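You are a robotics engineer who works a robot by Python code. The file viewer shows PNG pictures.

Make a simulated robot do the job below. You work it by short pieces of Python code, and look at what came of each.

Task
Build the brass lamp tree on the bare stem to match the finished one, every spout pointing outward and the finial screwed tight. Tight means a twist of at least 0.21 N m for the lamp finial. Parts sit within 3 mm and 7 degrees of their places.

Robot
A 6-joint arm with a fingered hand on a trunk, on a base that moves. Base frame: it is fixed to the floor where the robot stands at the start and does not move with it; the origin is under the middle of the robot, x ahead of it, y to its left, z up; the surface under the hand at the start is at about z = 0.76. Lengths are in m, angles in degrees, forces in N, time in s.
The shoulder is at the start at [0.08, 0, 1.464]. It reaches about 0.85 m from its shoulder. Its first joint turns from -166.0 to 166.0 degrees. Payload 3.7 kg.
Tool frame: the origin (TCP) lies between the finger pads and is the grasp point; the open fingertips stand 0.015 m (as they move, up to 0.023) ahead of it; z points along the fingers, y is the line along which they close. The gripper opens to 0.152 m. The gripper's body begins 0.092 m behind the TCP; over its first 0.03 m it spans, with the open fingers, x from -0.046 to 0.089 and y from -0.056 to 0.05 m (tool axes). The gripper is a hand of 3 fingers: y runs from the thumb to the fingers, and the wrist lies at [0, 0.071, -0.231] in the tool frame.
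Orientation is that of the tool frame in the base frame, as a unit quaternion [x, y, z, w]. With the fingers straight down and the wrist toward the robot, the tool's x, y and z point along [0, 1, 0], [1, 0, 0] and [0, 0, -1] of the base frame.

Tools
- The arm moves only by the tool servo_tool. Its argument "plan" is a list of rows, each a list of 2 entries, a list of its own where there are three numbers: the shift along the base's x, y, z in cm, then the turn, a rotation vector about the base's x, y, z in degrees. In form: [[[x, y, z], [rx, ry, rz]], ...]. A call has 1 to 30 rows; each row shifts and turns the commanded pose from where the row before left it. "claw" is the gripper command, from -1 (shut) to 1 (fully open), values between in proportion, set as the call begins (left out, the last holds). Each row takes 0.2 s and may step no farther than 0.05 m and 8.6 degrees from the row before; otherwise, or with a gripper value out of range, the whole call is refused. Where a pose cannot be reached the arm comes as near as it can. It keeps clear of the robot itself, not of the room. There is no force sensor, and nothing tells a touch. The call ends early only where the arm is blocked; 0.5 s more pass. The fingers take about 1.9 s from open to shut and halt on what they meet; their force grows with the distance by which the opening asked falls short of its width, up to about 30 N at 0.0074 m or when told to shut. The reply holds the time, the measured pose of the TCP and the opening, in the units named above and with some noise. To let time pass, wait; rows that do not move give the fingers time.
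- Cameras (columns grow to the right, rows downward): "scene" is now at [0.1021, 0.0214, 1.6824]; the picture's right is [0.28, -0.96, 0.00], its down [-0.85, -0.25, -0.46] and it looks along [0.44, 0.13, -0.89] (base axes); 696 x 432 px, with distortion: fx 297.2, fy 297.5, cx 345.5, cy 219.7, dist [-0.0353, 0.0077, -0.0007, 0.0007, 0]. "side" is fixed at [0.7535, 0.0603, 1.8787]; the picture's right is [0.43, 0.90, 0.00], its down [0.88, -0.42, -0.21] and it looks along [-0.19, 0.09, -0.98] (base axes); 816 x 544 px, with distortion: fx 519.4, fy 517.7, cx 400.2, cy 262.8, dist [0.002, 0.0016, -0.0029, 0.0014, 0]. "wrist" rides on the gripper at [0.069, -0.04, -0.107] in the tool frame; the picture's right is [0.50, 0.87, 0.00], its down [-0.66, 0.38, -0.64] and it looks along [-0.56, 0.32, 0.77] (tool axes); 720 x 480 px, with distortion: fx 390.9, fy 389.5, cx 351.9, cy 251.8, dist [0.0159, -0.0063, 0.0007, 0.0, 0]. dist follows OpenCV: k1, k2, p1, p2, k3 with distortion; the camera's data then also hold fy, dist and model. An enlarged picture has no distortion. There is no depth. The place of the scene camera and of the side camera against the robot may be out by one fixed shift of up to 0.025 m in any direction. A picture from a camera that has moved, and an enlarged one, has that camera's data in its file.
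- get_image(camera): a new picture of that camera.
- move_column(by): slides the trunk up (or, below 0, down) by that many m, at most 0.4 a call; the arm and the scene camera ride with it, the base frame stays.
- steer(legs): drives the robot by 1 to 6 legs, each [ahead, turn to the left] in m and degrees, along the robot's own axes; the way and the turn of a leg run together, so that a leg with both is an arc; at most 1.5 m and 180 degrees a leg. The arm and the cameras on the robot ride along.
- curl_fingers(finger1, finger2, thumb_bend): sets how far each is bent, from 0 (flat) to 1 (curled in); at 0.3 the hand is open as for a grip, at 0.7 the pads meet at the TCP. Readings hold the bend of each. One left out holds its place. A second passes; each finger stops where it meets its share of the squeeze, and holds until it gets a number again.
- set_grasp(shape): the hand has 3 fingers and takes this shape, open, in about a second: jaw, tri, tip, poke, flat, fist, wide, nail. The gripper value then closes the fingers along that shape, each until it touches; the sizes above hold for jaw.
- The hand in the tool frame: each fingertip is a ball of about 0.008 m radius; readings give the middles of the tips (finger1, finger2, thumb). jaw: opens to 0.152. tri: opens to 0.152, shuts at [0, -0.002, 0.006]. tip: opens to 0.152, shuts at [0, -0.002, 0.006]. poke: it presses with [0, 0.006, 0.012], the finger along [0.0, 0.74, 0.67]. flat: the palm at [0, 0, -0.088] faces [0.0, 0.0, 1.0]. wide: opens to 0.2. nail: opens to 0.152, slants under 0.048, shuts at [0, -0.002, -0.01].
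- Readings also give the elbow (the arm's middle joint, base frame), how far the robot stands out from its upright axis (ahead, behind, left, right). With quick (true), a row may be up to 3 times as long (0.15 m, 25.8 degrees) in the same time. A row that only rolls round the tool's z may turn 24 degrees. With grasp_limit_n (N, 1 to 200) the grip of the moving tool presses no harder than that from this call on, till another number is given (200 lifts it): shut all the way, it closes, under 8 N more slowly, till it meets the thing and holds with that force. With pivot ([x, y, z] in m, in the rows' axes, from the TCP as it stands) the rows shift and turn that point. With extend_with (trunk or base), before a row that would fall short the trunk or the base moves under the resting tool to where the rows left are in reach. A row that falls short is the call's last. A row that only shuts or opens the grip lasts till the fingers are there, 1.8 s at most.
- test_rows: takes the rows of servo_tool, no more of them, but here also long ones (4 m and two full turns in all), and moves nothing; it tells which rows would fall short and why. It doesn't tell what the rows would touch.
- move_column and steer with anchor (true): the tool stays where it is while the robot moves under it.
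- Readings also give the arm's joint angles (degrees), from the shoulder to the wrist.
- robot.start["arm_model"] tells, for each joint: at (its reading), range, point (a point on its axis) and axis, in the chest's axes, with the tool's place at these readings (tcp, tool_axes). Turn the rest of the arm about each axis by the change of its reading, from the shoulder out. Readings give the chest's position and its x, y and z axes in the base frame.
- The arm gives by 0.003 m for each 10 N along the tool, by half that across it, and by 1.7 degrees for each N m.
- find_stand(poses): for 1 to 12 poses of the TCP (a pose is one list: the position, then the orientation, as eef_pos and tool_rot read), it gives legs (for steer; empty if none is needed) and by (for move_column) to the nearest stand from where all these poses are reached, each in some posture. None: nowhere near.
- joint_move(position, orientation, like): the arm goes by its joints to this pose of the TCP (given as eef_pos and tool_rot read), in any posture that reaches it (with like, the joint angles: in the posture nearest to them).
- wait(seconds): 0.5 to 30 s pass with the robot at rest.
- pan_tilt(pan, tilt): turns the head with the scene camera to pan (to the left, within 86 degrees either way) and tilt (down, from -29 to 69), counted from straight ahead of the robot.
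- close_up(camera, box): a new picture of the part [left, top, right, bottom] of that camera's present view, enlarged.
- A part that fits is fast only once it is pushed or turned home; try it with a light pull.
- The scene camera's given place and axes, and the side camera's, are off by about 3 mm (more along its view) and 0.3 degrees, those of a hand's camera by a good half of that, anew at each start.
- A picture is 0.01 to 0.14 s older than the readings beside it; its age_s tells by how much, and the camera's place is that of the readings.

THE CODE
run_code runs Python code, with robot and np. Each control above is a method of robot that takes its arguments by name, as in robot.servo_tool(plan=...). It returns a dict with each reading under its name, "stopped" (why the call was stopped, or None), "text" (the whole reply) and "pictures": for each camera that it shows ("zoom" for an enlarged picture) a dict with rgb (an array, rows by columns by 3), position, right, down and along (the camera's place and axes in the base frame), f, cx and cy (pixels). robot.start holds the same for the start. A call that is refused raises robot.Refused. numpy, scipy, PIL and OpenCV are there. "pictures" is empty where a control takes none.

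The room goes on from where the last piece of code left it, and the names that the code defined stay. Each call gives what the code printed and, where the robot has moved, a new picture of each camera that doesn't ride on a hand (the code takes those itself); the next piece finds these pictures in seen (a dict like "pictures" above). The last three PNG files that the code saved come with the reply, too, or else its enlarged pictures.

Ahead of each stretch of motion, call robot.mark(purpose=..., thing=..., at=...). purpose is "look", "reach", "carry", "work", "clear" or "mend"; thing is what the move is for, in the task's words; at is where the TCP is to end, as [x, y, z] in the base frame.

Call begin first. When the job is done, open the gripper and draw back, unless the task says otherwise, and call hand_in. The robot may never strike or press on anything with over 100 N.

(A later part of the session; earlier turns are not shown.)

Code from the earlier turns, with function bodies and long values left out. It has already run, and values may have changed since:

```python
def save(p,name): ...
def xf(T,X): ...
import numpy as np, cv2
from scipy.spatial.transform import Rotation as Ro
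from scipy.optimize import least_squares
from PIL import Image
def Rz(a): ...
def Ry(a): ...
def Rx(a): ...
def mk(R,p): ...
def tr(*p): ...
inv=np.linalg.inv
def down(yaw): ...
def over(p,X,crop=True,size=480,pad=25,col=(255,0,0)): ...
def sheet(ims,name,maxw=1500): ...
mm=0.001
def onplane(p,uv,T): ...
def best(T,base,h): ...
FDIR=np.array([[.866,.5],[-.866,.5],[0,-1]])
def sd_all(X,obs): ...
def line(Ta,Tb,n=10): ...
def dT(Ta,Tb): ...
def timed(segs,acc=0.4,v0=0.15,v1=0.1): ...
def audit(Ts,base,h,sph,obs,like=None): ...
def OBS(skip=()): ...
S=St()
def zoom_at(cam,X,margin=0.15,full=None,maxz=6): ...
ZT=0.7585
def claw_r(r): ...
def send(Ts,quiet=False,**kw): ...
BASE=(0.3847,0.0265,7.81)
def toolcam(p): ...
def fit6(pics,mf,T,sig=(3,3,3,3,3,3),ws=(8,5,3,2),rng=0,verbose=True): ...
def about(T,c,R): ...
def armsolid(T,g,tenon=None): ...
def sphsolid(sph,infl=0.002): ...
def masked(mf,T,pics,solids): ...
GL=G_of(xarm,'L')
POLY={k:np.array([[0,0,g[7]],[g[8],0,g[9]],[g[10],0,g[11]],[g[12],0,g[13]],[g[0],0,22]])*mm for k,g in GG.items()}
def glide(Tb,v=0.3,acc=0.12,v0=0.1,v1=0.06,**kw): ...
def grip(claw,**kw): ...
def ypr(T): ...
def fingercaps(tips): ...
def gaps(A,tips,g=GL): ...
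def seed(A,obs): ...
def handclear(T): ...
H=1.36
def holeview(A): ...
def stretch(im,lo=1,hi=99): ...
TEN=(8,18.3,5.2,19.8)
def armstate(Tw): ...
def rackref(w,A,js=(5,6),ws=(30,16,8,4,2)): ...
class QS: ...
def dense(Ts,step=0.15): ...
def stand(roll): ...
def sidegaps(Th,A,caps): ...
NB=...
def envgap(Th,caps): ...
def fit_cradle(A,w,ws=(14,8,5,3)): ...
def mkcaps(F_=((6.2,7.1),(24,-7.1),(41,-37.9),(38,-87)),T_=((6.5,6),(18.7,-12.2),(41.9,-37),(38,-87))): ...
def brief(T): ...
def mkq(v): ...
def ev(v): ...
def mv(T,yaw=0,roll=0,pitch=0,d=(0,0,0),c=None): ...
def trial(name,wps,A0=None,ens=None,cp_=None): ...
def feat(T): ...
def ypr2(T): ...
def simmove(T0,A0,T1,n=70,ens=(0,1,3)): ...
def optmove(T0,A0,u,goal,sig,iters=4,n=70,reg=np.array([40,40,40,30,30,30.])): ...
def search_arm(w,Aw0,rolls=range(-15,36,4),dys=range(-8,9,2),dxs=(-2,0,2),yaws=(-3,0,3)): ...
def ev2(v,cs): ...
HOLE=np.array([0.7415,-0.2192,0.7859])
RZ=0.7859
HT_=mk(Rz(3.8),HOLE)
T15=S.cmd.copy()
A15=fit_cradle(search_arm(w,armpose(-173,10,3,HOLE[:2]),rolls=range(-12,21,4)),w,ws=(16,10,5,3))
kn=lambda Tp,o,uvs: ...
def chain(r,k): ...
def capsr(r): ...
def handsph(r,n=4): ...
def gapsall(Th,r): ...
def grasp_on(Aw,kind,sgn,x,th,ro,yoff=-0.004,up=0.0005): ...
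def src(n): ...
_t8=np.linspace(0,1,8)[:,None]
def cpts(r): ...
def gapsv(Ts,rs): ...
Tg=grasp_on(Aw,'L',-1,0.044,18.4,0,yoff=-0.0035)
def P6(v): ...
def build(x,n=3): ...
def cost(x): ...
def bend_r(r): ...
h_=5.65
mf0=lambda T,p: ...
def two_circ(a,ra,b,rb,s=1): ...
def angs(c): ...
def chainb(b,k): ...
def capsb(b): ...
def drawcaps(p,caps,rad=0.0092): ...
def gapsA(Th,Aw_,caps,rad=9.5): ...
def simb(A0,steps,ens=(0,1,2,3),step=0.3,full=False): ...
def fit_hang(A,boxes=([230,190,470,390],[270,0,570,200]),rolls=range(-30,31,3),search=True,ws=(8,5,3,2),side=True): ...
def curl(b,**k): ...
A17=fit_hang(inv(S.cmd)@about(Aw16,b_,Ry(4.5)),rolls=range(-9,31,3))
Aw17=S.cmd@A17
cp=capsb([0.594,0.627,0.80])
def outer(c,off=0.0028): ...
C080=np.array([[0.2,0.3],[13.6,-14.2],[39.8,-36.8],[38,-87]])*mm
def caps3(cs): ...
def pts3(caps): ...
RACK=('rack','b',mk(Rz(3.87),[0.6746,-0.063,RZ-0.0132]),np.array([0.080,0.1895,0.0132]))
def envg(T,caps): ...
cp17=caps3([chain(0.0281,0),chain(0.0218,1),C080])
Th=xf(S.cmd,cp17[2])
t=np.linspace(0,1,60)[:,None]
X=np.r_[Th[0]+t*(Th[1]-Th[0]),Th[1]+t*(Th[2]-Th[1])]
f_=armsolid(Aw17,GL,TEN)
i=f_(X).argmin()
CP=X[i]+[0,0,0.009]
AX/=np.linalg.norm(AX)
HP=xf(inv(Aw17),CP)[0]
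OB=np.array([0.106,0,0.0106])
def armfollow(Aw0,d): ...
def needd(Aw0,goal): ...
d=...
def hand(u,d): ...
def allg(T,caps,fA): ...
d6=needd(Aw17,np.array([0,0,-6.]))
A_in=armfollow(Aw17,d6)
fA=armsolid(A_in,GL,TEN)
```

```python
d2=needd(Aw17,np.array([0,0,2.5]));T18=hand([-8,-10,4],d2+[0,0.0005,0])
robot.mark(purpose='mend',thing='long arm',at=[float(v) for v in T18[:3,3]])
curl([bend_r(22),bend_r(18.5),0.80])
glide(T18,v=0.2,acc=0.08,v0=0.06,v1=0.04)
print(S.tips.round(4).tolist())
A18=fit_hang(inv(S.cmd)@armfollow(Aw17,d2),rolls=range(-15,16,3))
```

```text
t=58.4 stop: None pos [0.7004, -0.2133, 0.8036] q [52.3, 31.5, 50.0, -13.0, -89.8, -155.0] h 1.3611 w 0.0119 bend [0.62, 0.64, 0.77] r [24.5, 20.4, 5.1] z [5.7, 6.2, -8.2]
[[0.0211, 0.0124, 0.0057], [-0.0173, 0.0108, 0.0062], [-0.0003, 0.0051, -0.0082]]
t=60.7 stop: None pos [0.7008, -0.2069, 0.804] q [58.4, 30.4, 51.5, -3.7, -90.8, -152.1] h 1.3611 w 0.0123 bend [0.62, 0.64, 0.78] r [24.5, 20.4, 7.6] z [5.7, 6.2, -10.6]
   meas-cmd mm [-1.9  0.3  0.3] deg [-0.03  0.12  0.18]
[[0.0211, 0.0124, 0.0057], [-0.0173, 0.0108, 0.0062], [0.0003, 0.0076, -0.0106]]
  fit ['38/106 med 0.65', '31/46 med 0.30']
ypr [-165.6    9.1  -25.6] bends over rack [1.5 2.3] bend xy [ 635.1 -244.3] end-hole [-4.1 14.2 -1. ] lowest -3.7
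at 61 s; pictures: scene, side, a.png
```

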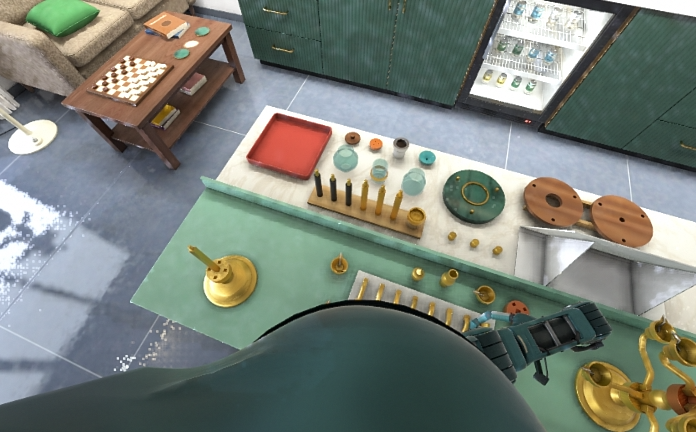

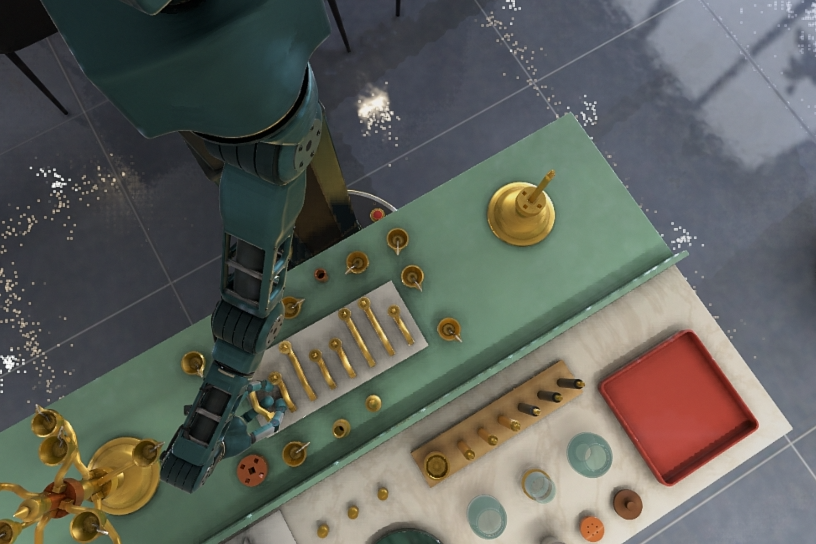

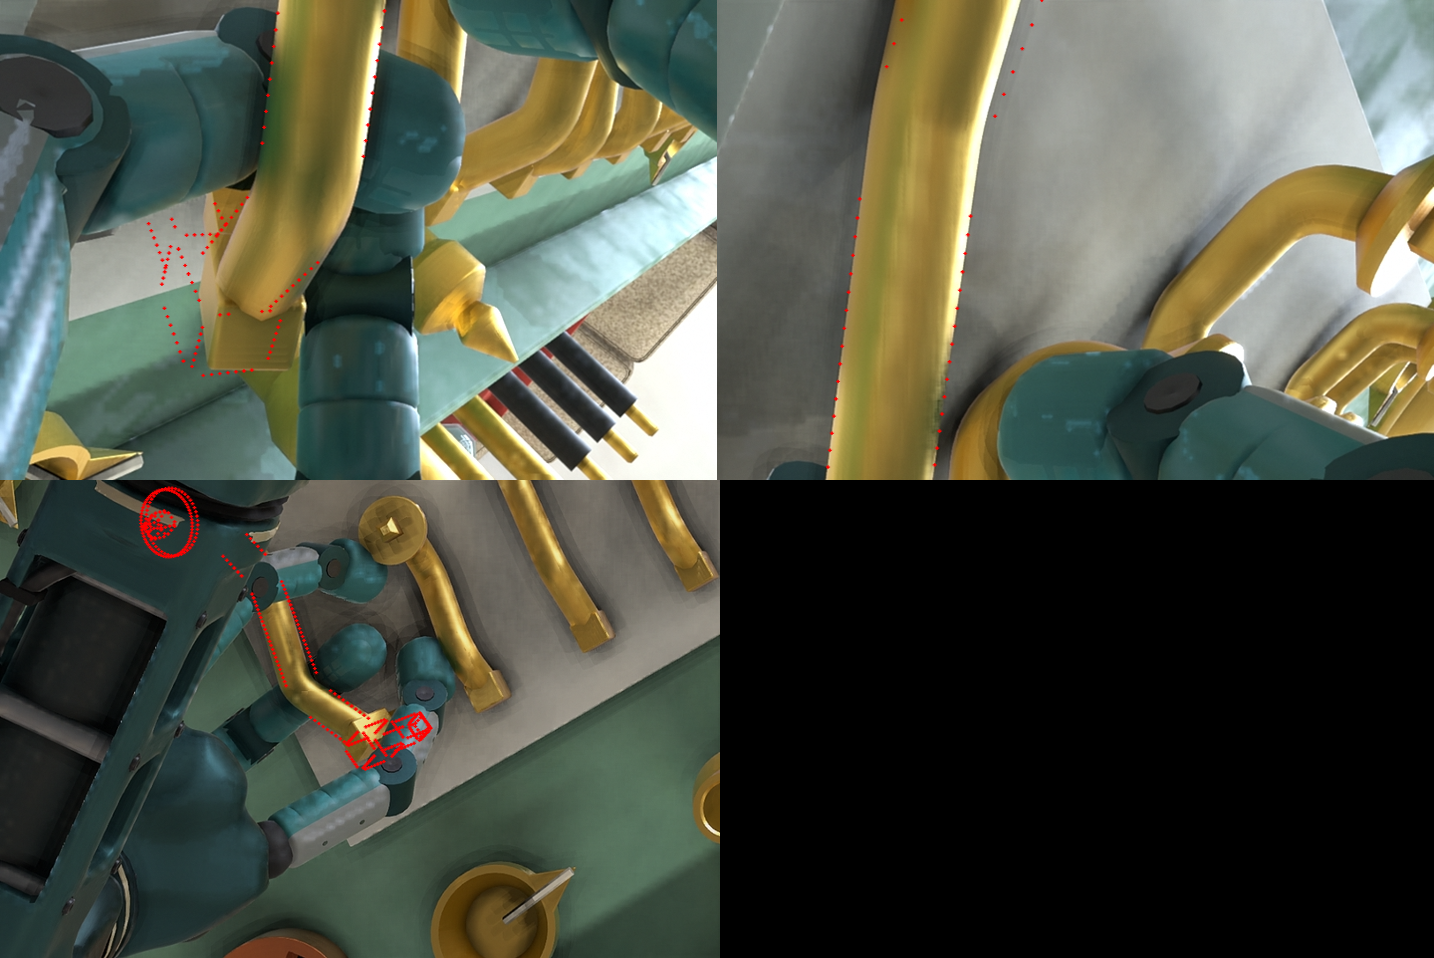

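```python
z1=toolcam(robot.close_up(camera='wrist',box=[240,190,400,340])['pictures']['zoom']);save(z1,'b.png')
zs2=zoom_at('side',np.array([[0.71,-0.24,0.80],[0.75,-0.20,0.81]]));save(zs2,'c.png')
w=robot.get_image(camera='wrist')['pictures']['wrist'];save(w,'a.png');print(z1['rgb'].shape)
```

```text
(482, 720, 3)
at 61 s; pictures: b.png, c.png, a.png
```

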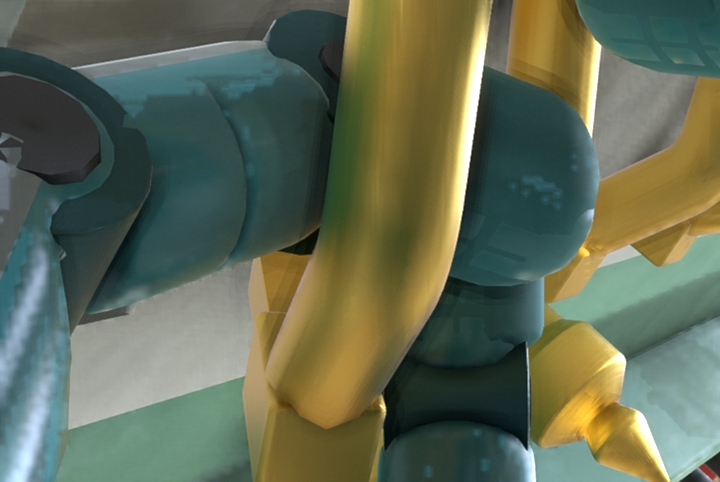

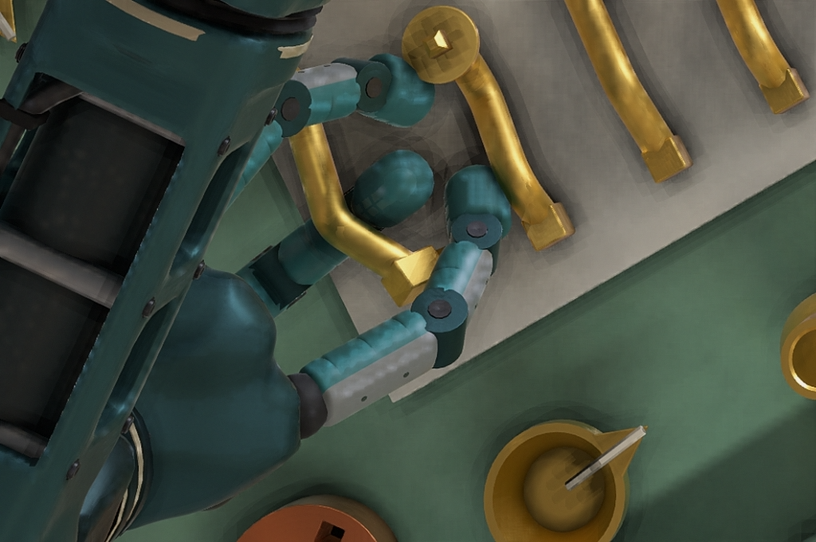

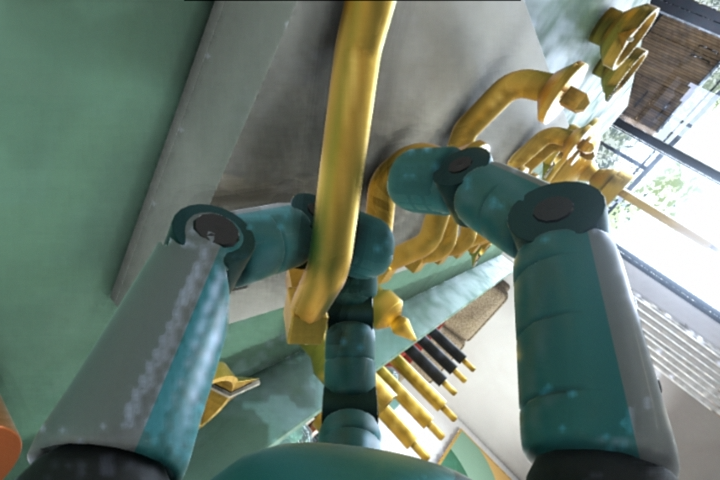

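```python
wt=toolcam(w)
a,b=xf(S.cmd@A18,[[0.029,0,0.0236],[0.083,0,0.0056]]);ax=(b-a)/np.linalg.norm(b-a)
A0=inv(S.cmd)@about(S.cmd@A18,a,Ro.from_rotvec(ax*-18,degrees=True).as_matrix())
zA=S.zz[0];zB=S.zz[1]
obs_=[(zA,(h_,h_,17),(213,308)),(zA,(-h_,h_,17),(209,368)),(zA,(-h_,-h_,17),(293,370)),(zA,(h_,-h_,17),(305,303)),(z1,(h_,h_,0),(257,313)),(z1,(-h_,h_,0),(245,390)),(z1,(4,4,-18.3),(258,258)),(zB,(82.7,0,5.6),(212,115))]
A18=seed(A0,obs_)
cp=caps3([chain(0.0245,0),chain(0.0204,1),np.array([[-7.6,-10.6],[13.6,-14.2],[39.8,-36.8],[38,-87]])*mm]);sp=pts3(cp);hs=sphsolid(np.c_[sp,np.full(len(sp),0.010)],0.001)
for it in range(2):
    mf=masked(mf0,A18,[zA,zB,z1],[armsolid(A18,GL,TEN),hs]);A18,sd=fit6([zA,zB,z1],mf,A18,sig=(2,2,2,3,3,3),ws=(6,4,2))
Aw18=S.cmd@A18;armstate(Aw18);print(sd.round(2))
sheet([over(p,mf(A18,p)[0],crop=False,size=400) for p in(zA,zB)]+[over(zs2,mf0(Aw18,zs2)[0],crop=False,size=540)],'a.png')
print('poly',((xf(Aw18,POLY['L'])-HOLE)*1000).round(1).tolist());print(gapsA(S.cmd,Aw18,cp,9.3).tolist(),envg(S.cmd,cp).round(1))
for k in range(3): print(k,((xf(S.cmd,cp[k])-HOLE)*1000).round(1).tolist())
print('poly tool',(xf(A18,POLY['L'])*1000).round(1).tolist(),inv(A18)[:3,:3].round(2))
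```

```text
seed res 8.9
  fit ['71/90 med 0.37', '41/51 med 0.21', '55/90 med 0.44']
  fit ['73/91 med 0.28', '39/47 med 0.18', '70/91 med 0.31']
ypr [-165.1   13.   -36.9] bends over rack [-0.1 -1.5] bend xy [ 633.8 -244.2] end-hole [-7.3 19.8  5.6] lowest 2.5
[0.13 0.04 0.21 0.13 0.25 0.06]
poly [[-7.9, 3.2, 26.3], [-35.2, -13.8, 31.9], [-85.7, -16.0, 5.8], [-107.7, -25.0, 4.4], [-116.4, -34.4, 11.3]]
[[21.5, 24.6, 39.8], [5.9, 6.3, 17.1], [-1.2, -1.3, 17.8]] [15.1  8.3  6.2  0.1 -0.2 19.1]
0 [[-63.5, 22.0, 24.4], [-73.8, 13.6, 43.3], [-77.4, -6.3, 71.3], [-51.1, -41.5, 95.3]]
1 [[-22.8, 29.3, 17.6], [-5.2, 27.2, 32.9], [13.5, 12.7, 58.0], [12.7, -27.8, 86.9]]
2 [[-37.3, 11.6, 28.3], [-34.6, -7.2, 17.8], [-27.8, -41.0, 14.5], [-16.0, -74.3, 50.3]]
poly tool [[-27.0, -1.8, -19.2], [3.7, -8.0, -28.3], [49.8, -25.5, 0.1], [72.9, -31.5, 0.1], [84.1, -32.6, -9.0]] [[ 0.94 -0.28  0.21]
 [-0.25 -0.95 -0.19]
 [ 0.25  0.12 -0.96]]
at 61 s; pictures: a.png
```

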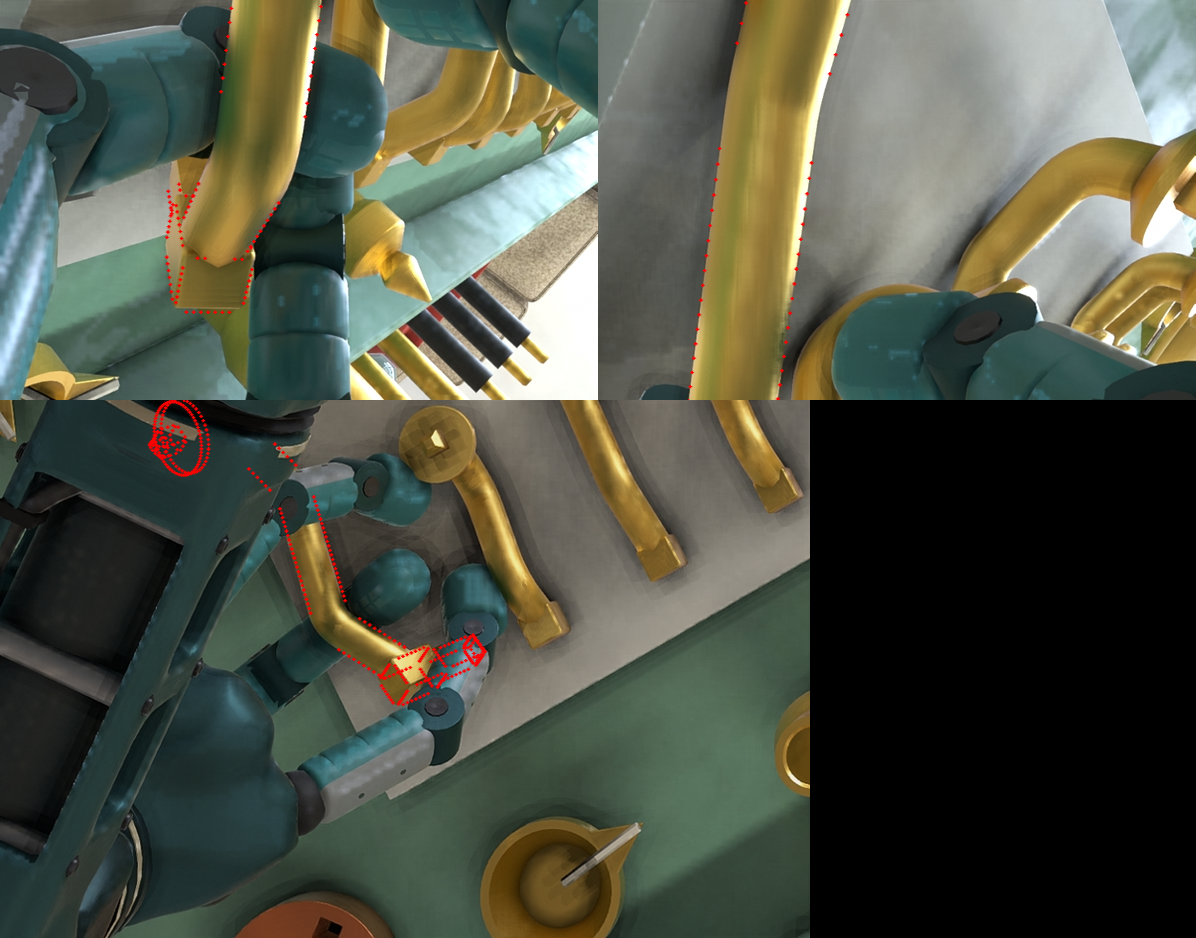

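```python
cp9=caps3([chain(0.010,0),chain(0.010,1),chain(0.010,2)])
T19=tr(0,-0.001,0.008)@S.cmd
print(envg(T19,cp9).round(1),gapsA(T19,tr(0,0,0.008)@Aw18,cp9,9.3).tolist())
robot.mark(purpose='mend',thing='long arm',at=[float(v) for v in T19[:3,3]])
glide(T19,v=0.2,acc=0.08,v0=0.06,v1=0.04)
grip(claw_r(0.010),grasp_limit_n=10)
print(S.tips.round(4).tolist())
S.bset=[bend_r(v*1000) for v in S.rt]
A19=fit_hang(inv(S.cmd)@armfollow(Aw18,np.array([0,-0.003,0.005])),rolls=range(-15,61,4))
```

```text
[16.3 13.7  2.5 10.1  6.2 19.9] [[13.9, 14.5, 29.5], [2.2, 1.8, 11.6], [4.5, 4.5, 23.8]]
t=61.5 stop: None pos [0.7022, -0.2076, 0.8101] q [58.4, 30.1, 53.6, -3.7, -92.6, -152.3] h 1.3611 w 0.0121 bend [0.62, 0.64, 0.77] r [24.5, 20.4, 7.8] z [5.7, 6.2, -10.4]
   meas-cmd mm [-0.5  0.6 -1.6] deg [-0.03  0.12  0.18]
t=62.5 stop: None pos [0.702, -0.2074, 0.8105] q [58.4, 30.1, 53.7, -3.7, -92.7, -152.3] h 1.3611 w 0.0004 bend [0.68, 0.68, 0.7] r [12.4, 10.8, 6.1] z [6.4, 7.1, 6.4]
   meas-cmd mm [-0.7  0.8 -1.2] deg [0.08 0.13 0.17]
[[0.0112, 0.0054, 0.0064], [-0.0095, 0.0051, 0.0071], [0.0003, -0.0061, 0.0064]]
  fit ['18/105 med 0.51', '10/48 med 0.74']
ypr [-169.    14.8   -1.7] bends over rack [-0.2 -1.3] bend xy [ 635.8 -244.8] end-hole [ 2.1 -3.8  3.6] lowest 1.6
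at 64 s; pictures: scene, side, a.png
```

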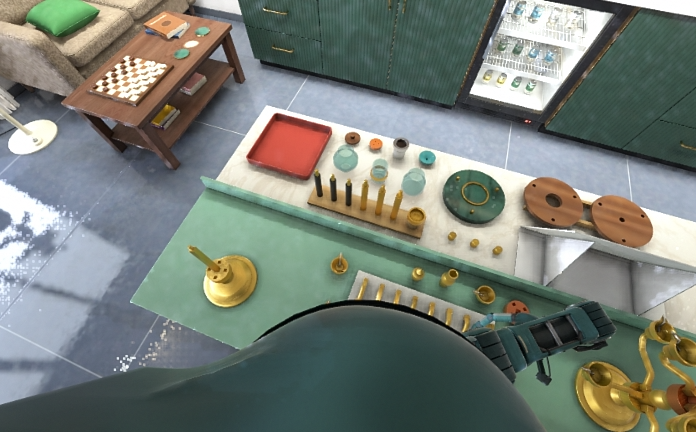

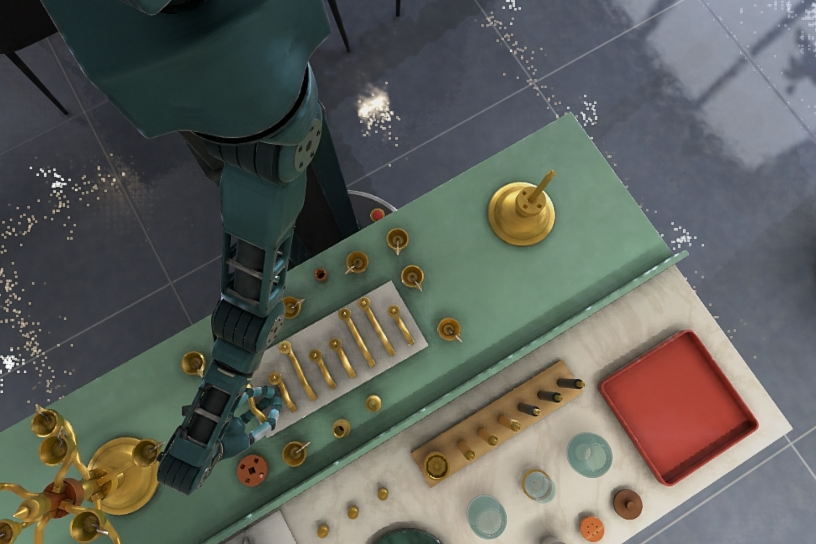

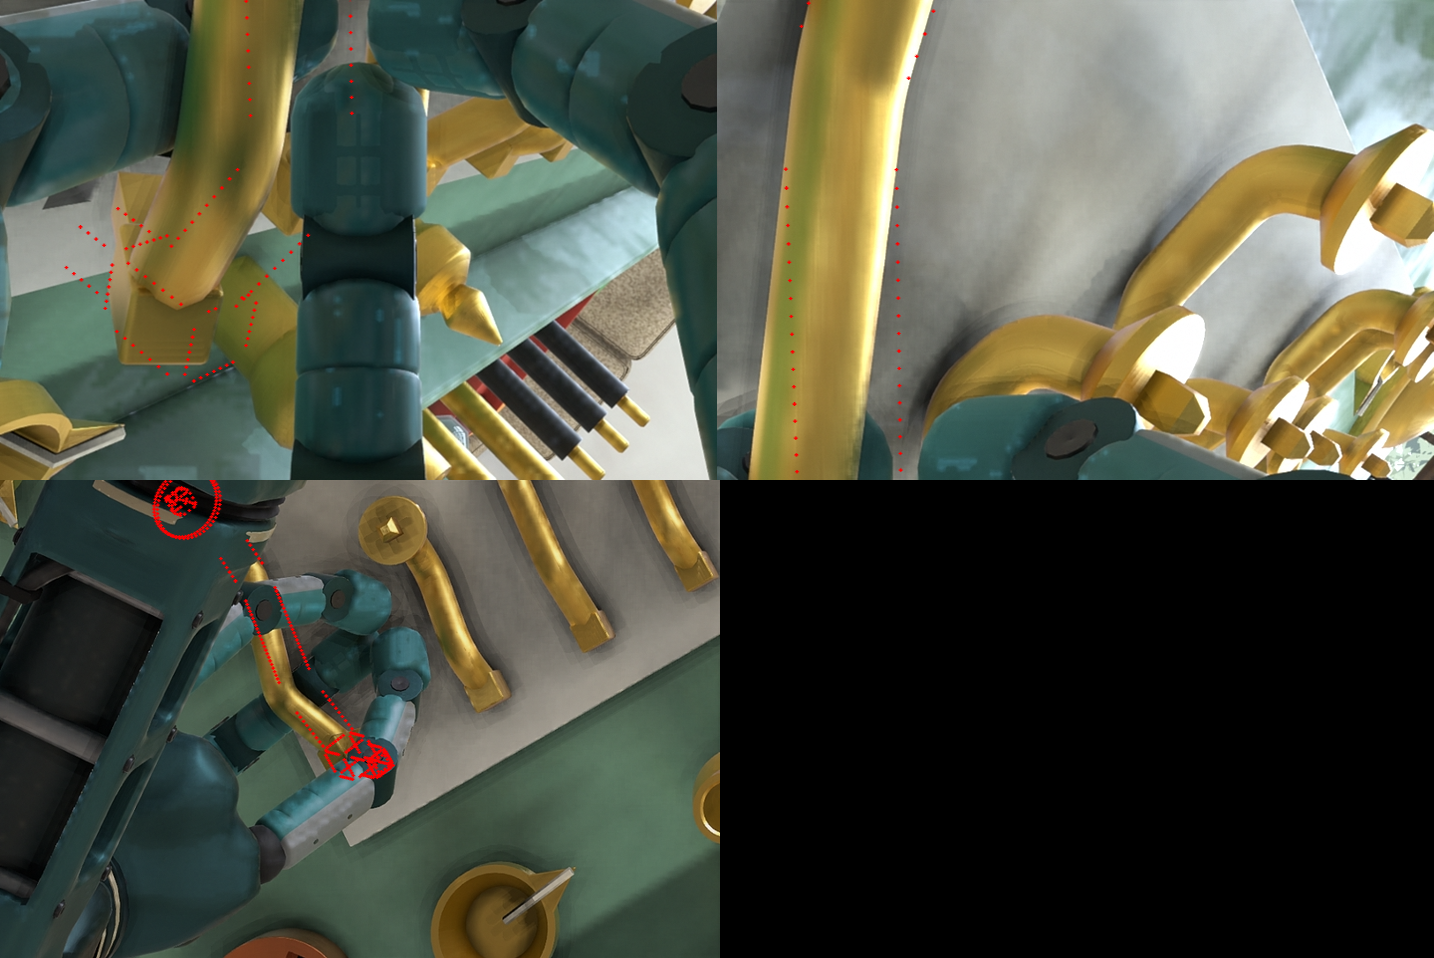

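```python
zA,zB=S.zz
obs_=[(zA,(h_,h_,17),(128,288)),(zA,(-h_,h_,17),(120,362)),(zA,(-h_,-h_,17),(208,365)),(zA,(h_,-h_,17),(223,287)),(zA,(h_,h_,0),(120,225)),(zA,(4,4,-18.3),(119,172)),(zB,(82.7,0,5.6),(133,85))]
A19=seed(A18,obs_)
def hsolid(cp): sp=pts3(cp);return sphsolid(np.c_[sp,np.full(len(sp),0.010)],0.001)
cp19=caps3([chain(S.rt[k],k) for k in range(3)]);hs=hsolid(cp19)
def refit(A,zz,hs,ws=(8,5,3,2)):
    for it in range(2):
        mf=masked(mf0,A,zz,[armsolid(A,GL,TEN),hs]);A,sd=fit6(zz,mf,A,sig=(2,2,2,3,3,3),ws=ws if it==0 else (4,2),verbose=it==1)
    sheet([over(p,mf(A,p)[0],crop=False,size=400) for p in zz]+[over(S.zside,mf0(S.cmd@A,S.zside)[0],crop=False,size=540)],'a.png');armstate(S.cmd@A);return A
A19=refit(A19,[zA,zB],hs);Aw19=S.cmd@A19
def report(A,cp):
    Aw_=S.cmd@A
    print('poly',((xf(Aw_,POLY['L'])-HOLE)*1000).round(1).tolist());print(gapsA(S.cmd,Aw_,cp,9.3).tolist(),envg(S.cmd,cp).round(1))
    for k in range(3): print(k,((xf(S.cmd,cp[k])-HOLE)*1000).round(1).tolist())
    print('poly tool',(xf(A,POLY['L'])*1000).round(1).tolist(),inv(A)[:3,:3].round(2).tolist())
report(A19,cp19)
```

```text
seed res 5.9
  fit ['62/82 med 0.50', '29/49 med 0.79']
ypr [-171.7   15.2  -35. ] bends over rack [-1.6 -3.7] bend xy [ 633.2 -244.9] end-hole [-3.3  6.5  6.9] lowest 3.8
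poly [[-6.8, -9.4, 27.9], [-36.2, -22.7, 32.7], [-85.4, -19.5, 4.3], [-108.3, -25.7, 2.2], [-118.4, -33.7, 8.8]]
[[24.0, 25.7, 39.2], [16.2, 16.2, 16.6], [-0.0, -4.1, 10.1]] [17.4 13.9  5.2  8.5  5.8 17.4]
0 [[-52.9, 19.0, 26.7], [-63.6, 11.0, 45.2], [-69.7, -7.8, 74.0], [-51.1, -42.5, 103.3]]
1 [[-30.6, 23.3, 23.2], [-13.6, 21.2, 38.0], [6.8, 8.2, 63.3], [12.7, -28.8, 94.9]]
2 [[-40.1, 10.4, 14.5], [-34.8, -10.4, 20.8], [-27.6, -43.6, 21.2], [-16.0, -75.3, 58.3]]
poly tool [[-26.5, -14.5, -23.1], [5.4, -18.7, -28.5], [48.9, -34.0, 4.9], [72.1, -38.6, 7.5], [84.4, -38.9, -0.2]] [[0.92, -0.23, 0.31], [-0.16, -0.96, -0.23], [0.35, 0.16, -0.92]]
at 64 s; pictures: a.png
```

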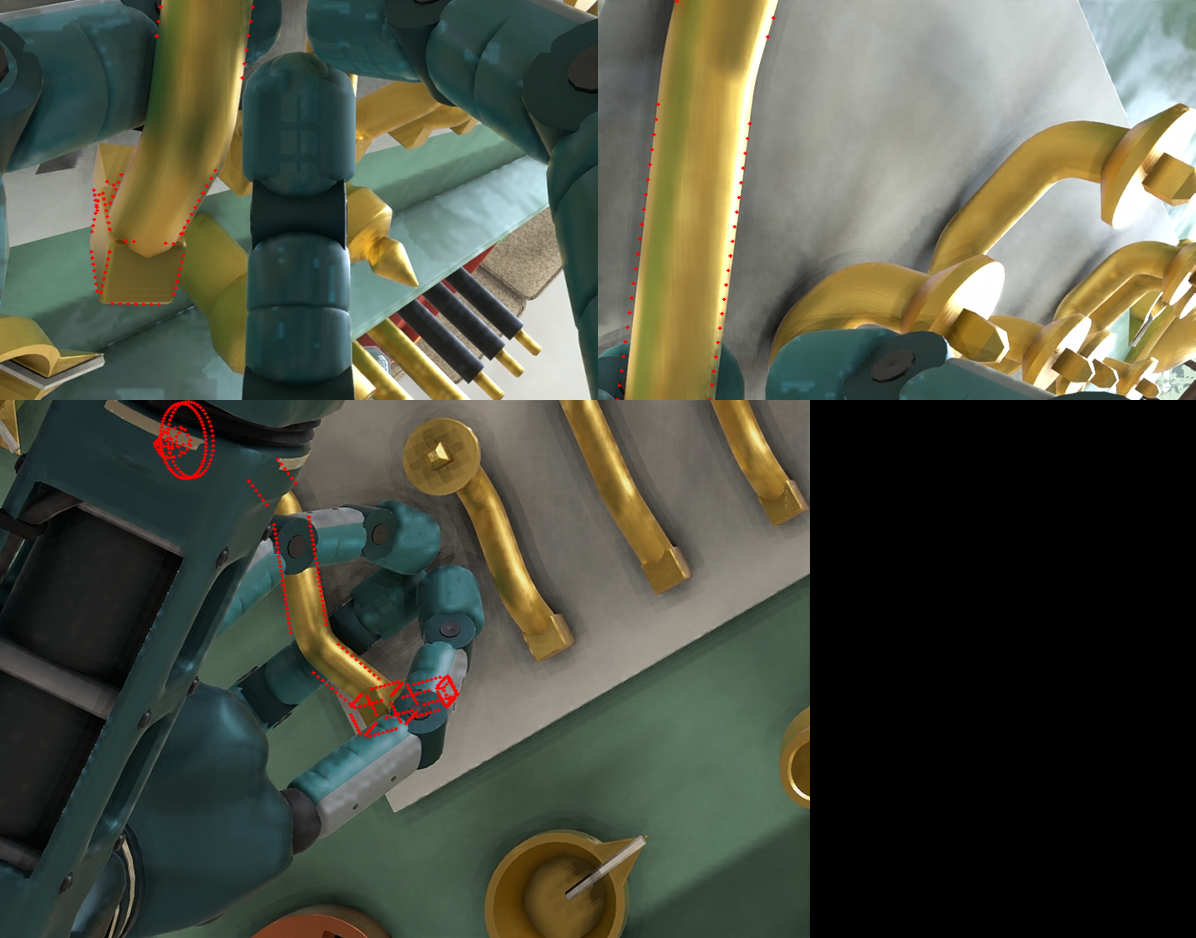

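```python
class QS2(QS):
    def contacts(s,R,p,X1,X0):
        C=QS.contacts(s,R,p,X1,X0);z=s.hole[2,3];up=np.array([0,0,1.]);Z=np.zeros(3)
        n=R[:,2];d=-(up-n*n[2]);d/=np.linalg.norm(d)+1e-9;v=R@np.array([s.g[0],0,32])+p+13*d
        if v[2]-z<1.5: C.append((v,up,v[2]-z,Z,s.mu_r,('d',0)))
        Y=(X1-p)@R;q=np.clip(Y,[-3,-3,-18],[3,3,0]);v=q-Y;n=np.linalg.norm(v,axis=-1)+1e-9
        for l in range(6):
            i=n[l].argmin();ph=n[l,i]-1-s.rf
            if ph<1.5: nn=v[l,i]/n[l,i];C.append((R@(q[l,i]-nn)+p,R@nn,ph,X1[l,i]-X0[l,i],s.mu_f,('f',l,9)))
        return C
def capr(r): return caps3([chain(ri*mm,k) for k,ri in enumerate(np.broadcast_to(r,3))])
ENS2=[(9.3,0.9,0.8,0,3.5,0.05),(9.3,1.1,0.5,0,2,0.05),(9.3,0.7,1.0,0,4.5,0.05)]
def sim2(A0,steps,ens=None,step=0.35,full=False):
    hp=[steps[0][0]]*3;cp=[capr(steps[0][1])]*3
    for (Ta,ba),(Tb,bb) in zip(steps[:-1],steps[1:]):
        ba=np.broadcast_to(ba,3)*1.;bb=np.broadcast_to(bb,3)*1.
        d,r=dT(Ta,Tb);n=int(max(1,np.ceil(max((np.linalg.norm(d)*1000+np.linalg.norm(r)*0.4),np.abs(bb-ba).max())/step)))
        hp+=line(Ta,Tb,n)[1:];cp+=[capr(ba+(bb-ba)*t) for t in np.arange(1,n+1)/n]
    hp+=hp[-1:]*15;cp+=cp[-1:]*15;o=[]
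    for v in (ens or ENS2):
        q=QS2(GL,POLY['L'],TEN,HT_,v[1],v[2],v[0]);q.com=q.com+[v[3],0,v[4]];q.eps=v[5]
        R_=q.run(A0,hp,cp);o.append(R_ if full else R_[-1]);S.q_=q
    return o
def hori(head,pitch,lean): return Rz(head)@Ry(pitch)@down(-90)@Rx(-lean)
def hang(T):
    x=T[:3,0];head=np.degrees(np.arctan2(x[1],x[0]));pitch=-np.degrees(np.arcsin(x[2]));R=(Rz(head)@Ry(pitch)@down(-90)).T@T[:3,:3];return np.array([head,pitch,-np.degrees(np.arctan2(R[2,1],R[1,1]))])
print(hang(S.cmd),hang(T15),hang(Tg), np.abs(hori(*hang(S.cmd))-S.cmd[:3,:3]).max())
Aw19c=tr(0,0,0.0035)@Aw19
hump=xf(Aw19c,POLY['L'][1])[0];ht=xf(inv(S.cmd),hump)[0]
def hpose(head,pitch,lean,pt,at): R=hori(head,pitch,lean);return mk(R,at-R@pt)
r0=np.array(S.rt)*1000
for head,pitch,lean in((-160,0,0),(-160,10,0),(-160,10,-8)):
    T=hpose(head,pitch,lean,ht,hump+[0,0,0.013]);g=envg(T,capr(13));T=tr(0,0,(3-g[:3].min())*mm)@T
    Tm=line(S.cmd,T,2)[1];Tm=tr(0,0,max(0,3-envg(Tm,capr(13))[:3].min())*mm)@Tm
    print(head,pitch,lean,((T[:3,3]-HOLE)*1000).round(1),envg(T,capr(13)).round(1),envg(Tm,capr(13)).round(1),int(best(T,BASE,H)),int(best(Tm,BASE,H)))
    for a in sim2(Aw19c,[(S.cmd,r0),(Tm,13),(T,13)]): print('    ',brief(a),(xf(inv(T)@a,POLY['L'][1:3])*1000).round(0).tolist())
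```

```text
[-167.8882   -7.2849   46.2272] [-158.4269  -15.229    42.046 ] [-171.5107   28.0011   -2.2453] 3.3306690738754696e-16
-160 0 0 [-36.2  -5.5  20.6] [ 3.   3.   3.7 18.7 12.1 48. ] [11.9 10.7  3.  13.9 11.4 36. ] 22 18
     [178, 15, 66] e[2, -49, 21] [[-6.0, -7.0, -10.0], [47.0, -2.0, 11.0]]
     [-178, 13, 65] e[3, -45, 17] [[-5.0, -5.0, -8.0], [49.0, -5.0, 12.0]]
     [-172, 25, -53] e[-9, 10, 35] [[13.0, -20.0, -25.0], [53.0, 4.0, 8.0]]
-160 10 0 [-31.3  -3.7  22.6] [ 3.   7.4  5.9 17.5 14.4 46.2] [10.9 11.9  3.  13.2 11.4 35. ] 18 18
     [179, 15, 66] e[5, -46, 22] [[-5.0, -5.0, -8.0], [50.0, -2.0, 4.0]]
     [-176, 13, 65] e[9, -42, 17] [[-5.0, -4.0, -5.0], [51.0, -5.0, 5.0]]
     [-173, 26, -53] e[-8, 9, 37] [[13.0, -20.0, -27.0], [58.0, 3.0, -1.0]]
-160 10 -8 [-29.4  -7.8  23.6] [ 3.   7.4  9.  18.9 17.1 51.3] [ 9.5 10.5  3.1 14.2 13.2 38. ] 24 19
     [-180, 17, 65] e[7, -48, 25] [[-4.0, -5.0, -9.0], [51.0, -2.0, 4.0]]
     [-175, 14, 64] e[11, -45, 20] [[-5.0, -4.0, -5.0], [51.0, -5.0, 6.0]]
     [-174, 28, -51] e[-9, 7, 38] [[16.0, -19.0, -26.0], [59.0, 8.0, -1.0]]
at 64 s; pictures: none, as the robot has not moved
```

```python
T=hpose(-162,8,-4,ht,hump+[0.003,0,0.013]);g=envg(T,capr(13));T20=tr(0,0,(4-g[:3].min())*mm)@T
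Tm=line(S.cmd,T20,2)[1];Tm=tr(0,0,max(0,4-envg(Tm,capr(13))[:3].min())*mm)@Tm
Tq=tr(0,0,0.005)@line(S.cmd,Tm,5)[1]
Ts=timed([(line(S.cmd,Tq,4)+line(Tq,Tm,8)[1:]+line(Tm,T20,10)[1:],0.45)],acc=0.12,v0=0.12,v1=0.06)
print(len(Ts),[round(envg(T,capr(12))[:3].min(),1) for T in Ts],min(envg(T,capr(13))[3:].min() for T in Ts))
audit(Ts,BASE,H,handsph(0.013),OBS(skip=('a7','rack','a6')),S.q)
robot.mark(purpose='mend',thing='long arm',at=[float(v) for v in T20[:3,3]])
send(Ts)
print(S.tips.round(4).tolist())
w=robot.get_image(camera='wrist')['pictures']['wrist'];save(w,'a.png')
S.zside=zoom_at('side',np.array([[0.69,-0.25,0.79],[0.76,-0.19,0.82]]));save(S.zside,'b.png')
```

```text
18 [np.float64(1.0), np.float64(2.5), np.float64(4.9), np.float64(6.2), np.float64(5.7), np.float64(5.3), np.float64(5.0), np.float64(4.7), np.float64(4.4), np.float64(4.6), np.float64(5.0), np.float64(5.5), np.float64(5.9), np.float64(6.4), np.float64(5.5), np.float64(4.8), np.float64(4.5), np.float64(4.2)] 4.625844923751901
rows 17 margin 19 q4min 54 q2min -5 maxdq 6 tilt 47 zmax 0.816 {'table': '29@0', 'refsp94': '35@0', 'refcup94': '43@0', 'a5t0': '51@0', 'a5t1': '51@0'}
t=67.8 stop: None pos [0.7152, -0.2252, 0.8088] q [52.3, -4.4, 105.2, -15.3, -59.1, -146.4] h 1.3611 w 0.0046 bend [0.7, 0.69, 0.69] r [9.8, 10.5, 10.1] z [6.0, 5.9, 5.6]
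   meas-cmd mm [ 1.5  0.3 -0.8] deg [ 0.4  -0.02  0.08]
[[0.0084, 0.005, 0.006], [-0.0092, 0.005, 0.0059], [-0.0002, -0.0101, 0.0056]]
at 68 s; pictures: scene, side, a.png, b.png
```

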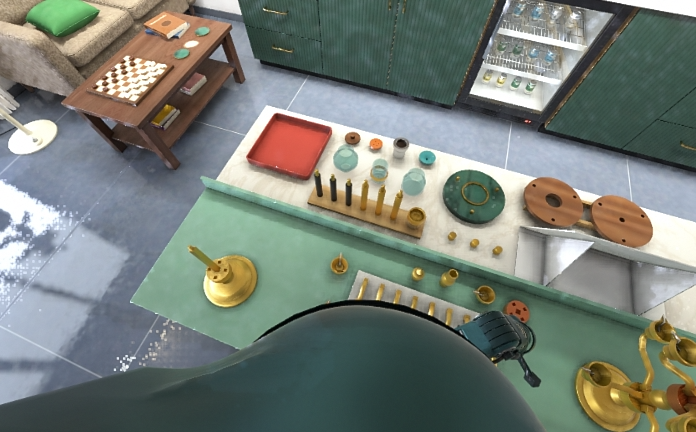

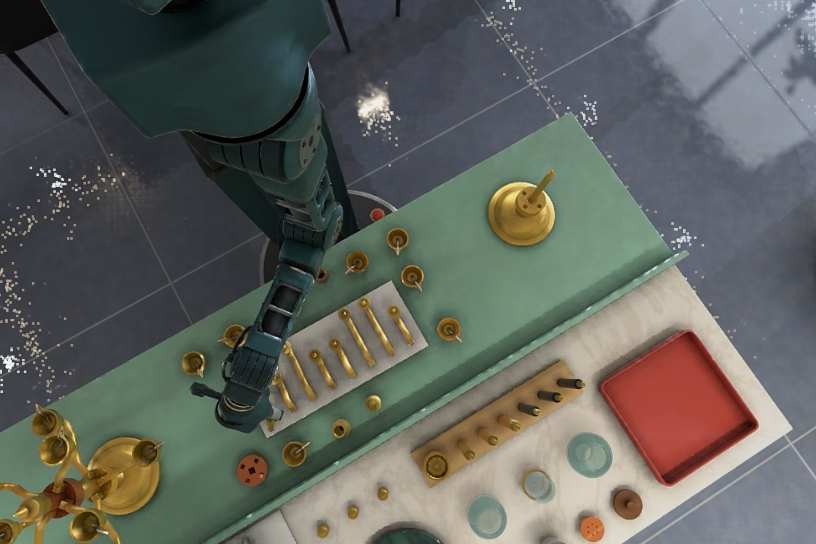

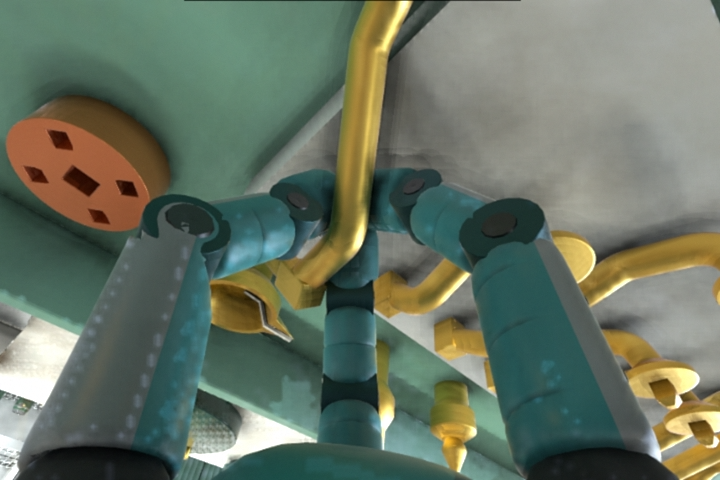

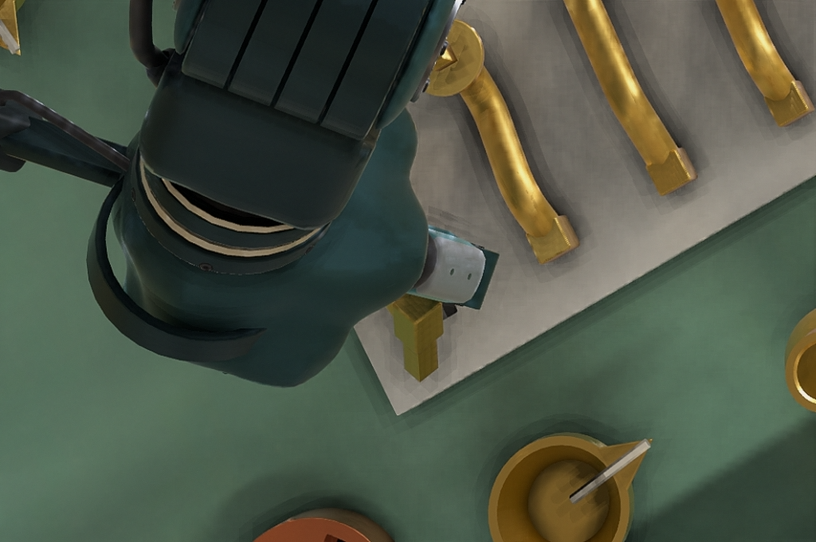

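```python
zA=toolcam(robot.close_up(camera='wrist',box=[220,160,460,320])['pictures']['zoom']);zB=toolcam(robot.close_up(camera='wrist',box=[250,0,520,180])['pictures']['zoom']);S.zz=[zA,zB]
save(zA,'b.png');save(zB,'c.png')
```

```text
at 68 s; pictures: b.png, c.png
```

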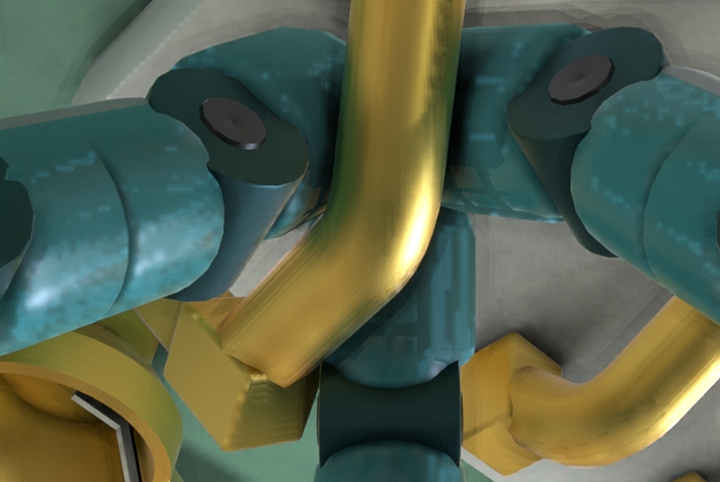

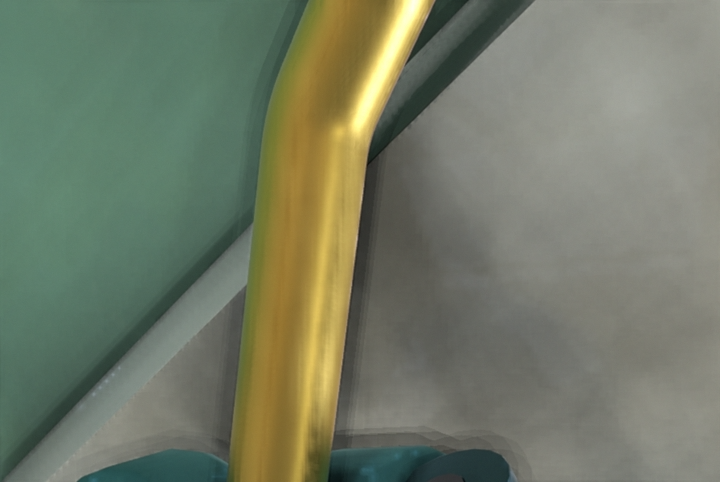

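```python
obs_=[(zA,(h_,h_,17),(249,366)),(zA,(-h_,h_,17),(225,452)),(zA,(-h_,-h_,17),(300,440)),(zA,(h_,h_,0),(182,302)),(zA,(-h_,h_,0),(163,373)),(zB,(82.7,0,5.6),(320,115)),(zA,(28.7,0,23.6),(378,245))]
A20=seed(A15,obs_)
cp20=capr(S.rt*1000);hs=hsolid(cp20)
A20=refit(A20,[zA,zB],hs);Aw20=S.cmd@A20;report(A20,cp20)
print(((xf(Aw20,[[0.115,0,0.0336],[0,0,-0.0198]])-HOLE)*1000).round(1),(ZT-RZ)*1000)
zc_=zoom_at('scene',np.array([[0.60,-0.32,0.76],[0.78,-0.2,0.82]])); save(zc_,'c.png')
```

```text
seed res 13.0
  fit ['73/90 med 0.32', '43/49 med 0.23']
ypr [-149.2   20.    39.1] bends over rack [ -5.7 -10. ] bend xy [ 655.3 -269.9] end-hole [ 15.4 -11.5  11. ] lowest 7.4
poly [[0.8, -0.7, 30.3], [-30.9, -8.3, 31.8], [-64.6, -41.5, 0.2], [-86.2, -50.7, -4.1], [-99.7, -50.4, 1.1]]
[[-0.0, 8.0, 36.4], [-1.4, -0.2, 25.6], [0.4, 5.7, 37.2]] [ 4.5  7.3  7.8 19.7 18.8 46.9]
0 [[-37.5, -4.0, 13.8], [-55.7, -0.2, 26.6], [-76.1, 3.9, 54.8], [-77.8, 3.8, 103.8]]
1 [[-18.4, 2.5, 16.6], [-9.9, 15.1, 33.4], [-4.0, 27.7, 65.5], [-15.8, 23.9, 112.9]]
2 [[-22.9, -18.3, 17.1], [-22.9, -27.2, 37.1], [-20.0, -48.4, 63.8], [-29.8, -40.4, 112.3]]
poly tool [[-29.5, -3.8, -2.2], [2.5, -1.5, -8.4], [48.8, -20.9, 18.4], [72.5, -22.9, 19.6], [84.4, -18.9, 12.3]] [[0.96, -0.19, 0.23], [-0.04, -0.84, -0.53], [0.29, 0.5, -0.81]]
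[[-106.1  -45.7    9.6]
 [  16.2  -12.1   10. ]] -27.40000000000009
at 68 s; pictures: a.png, c.png
```

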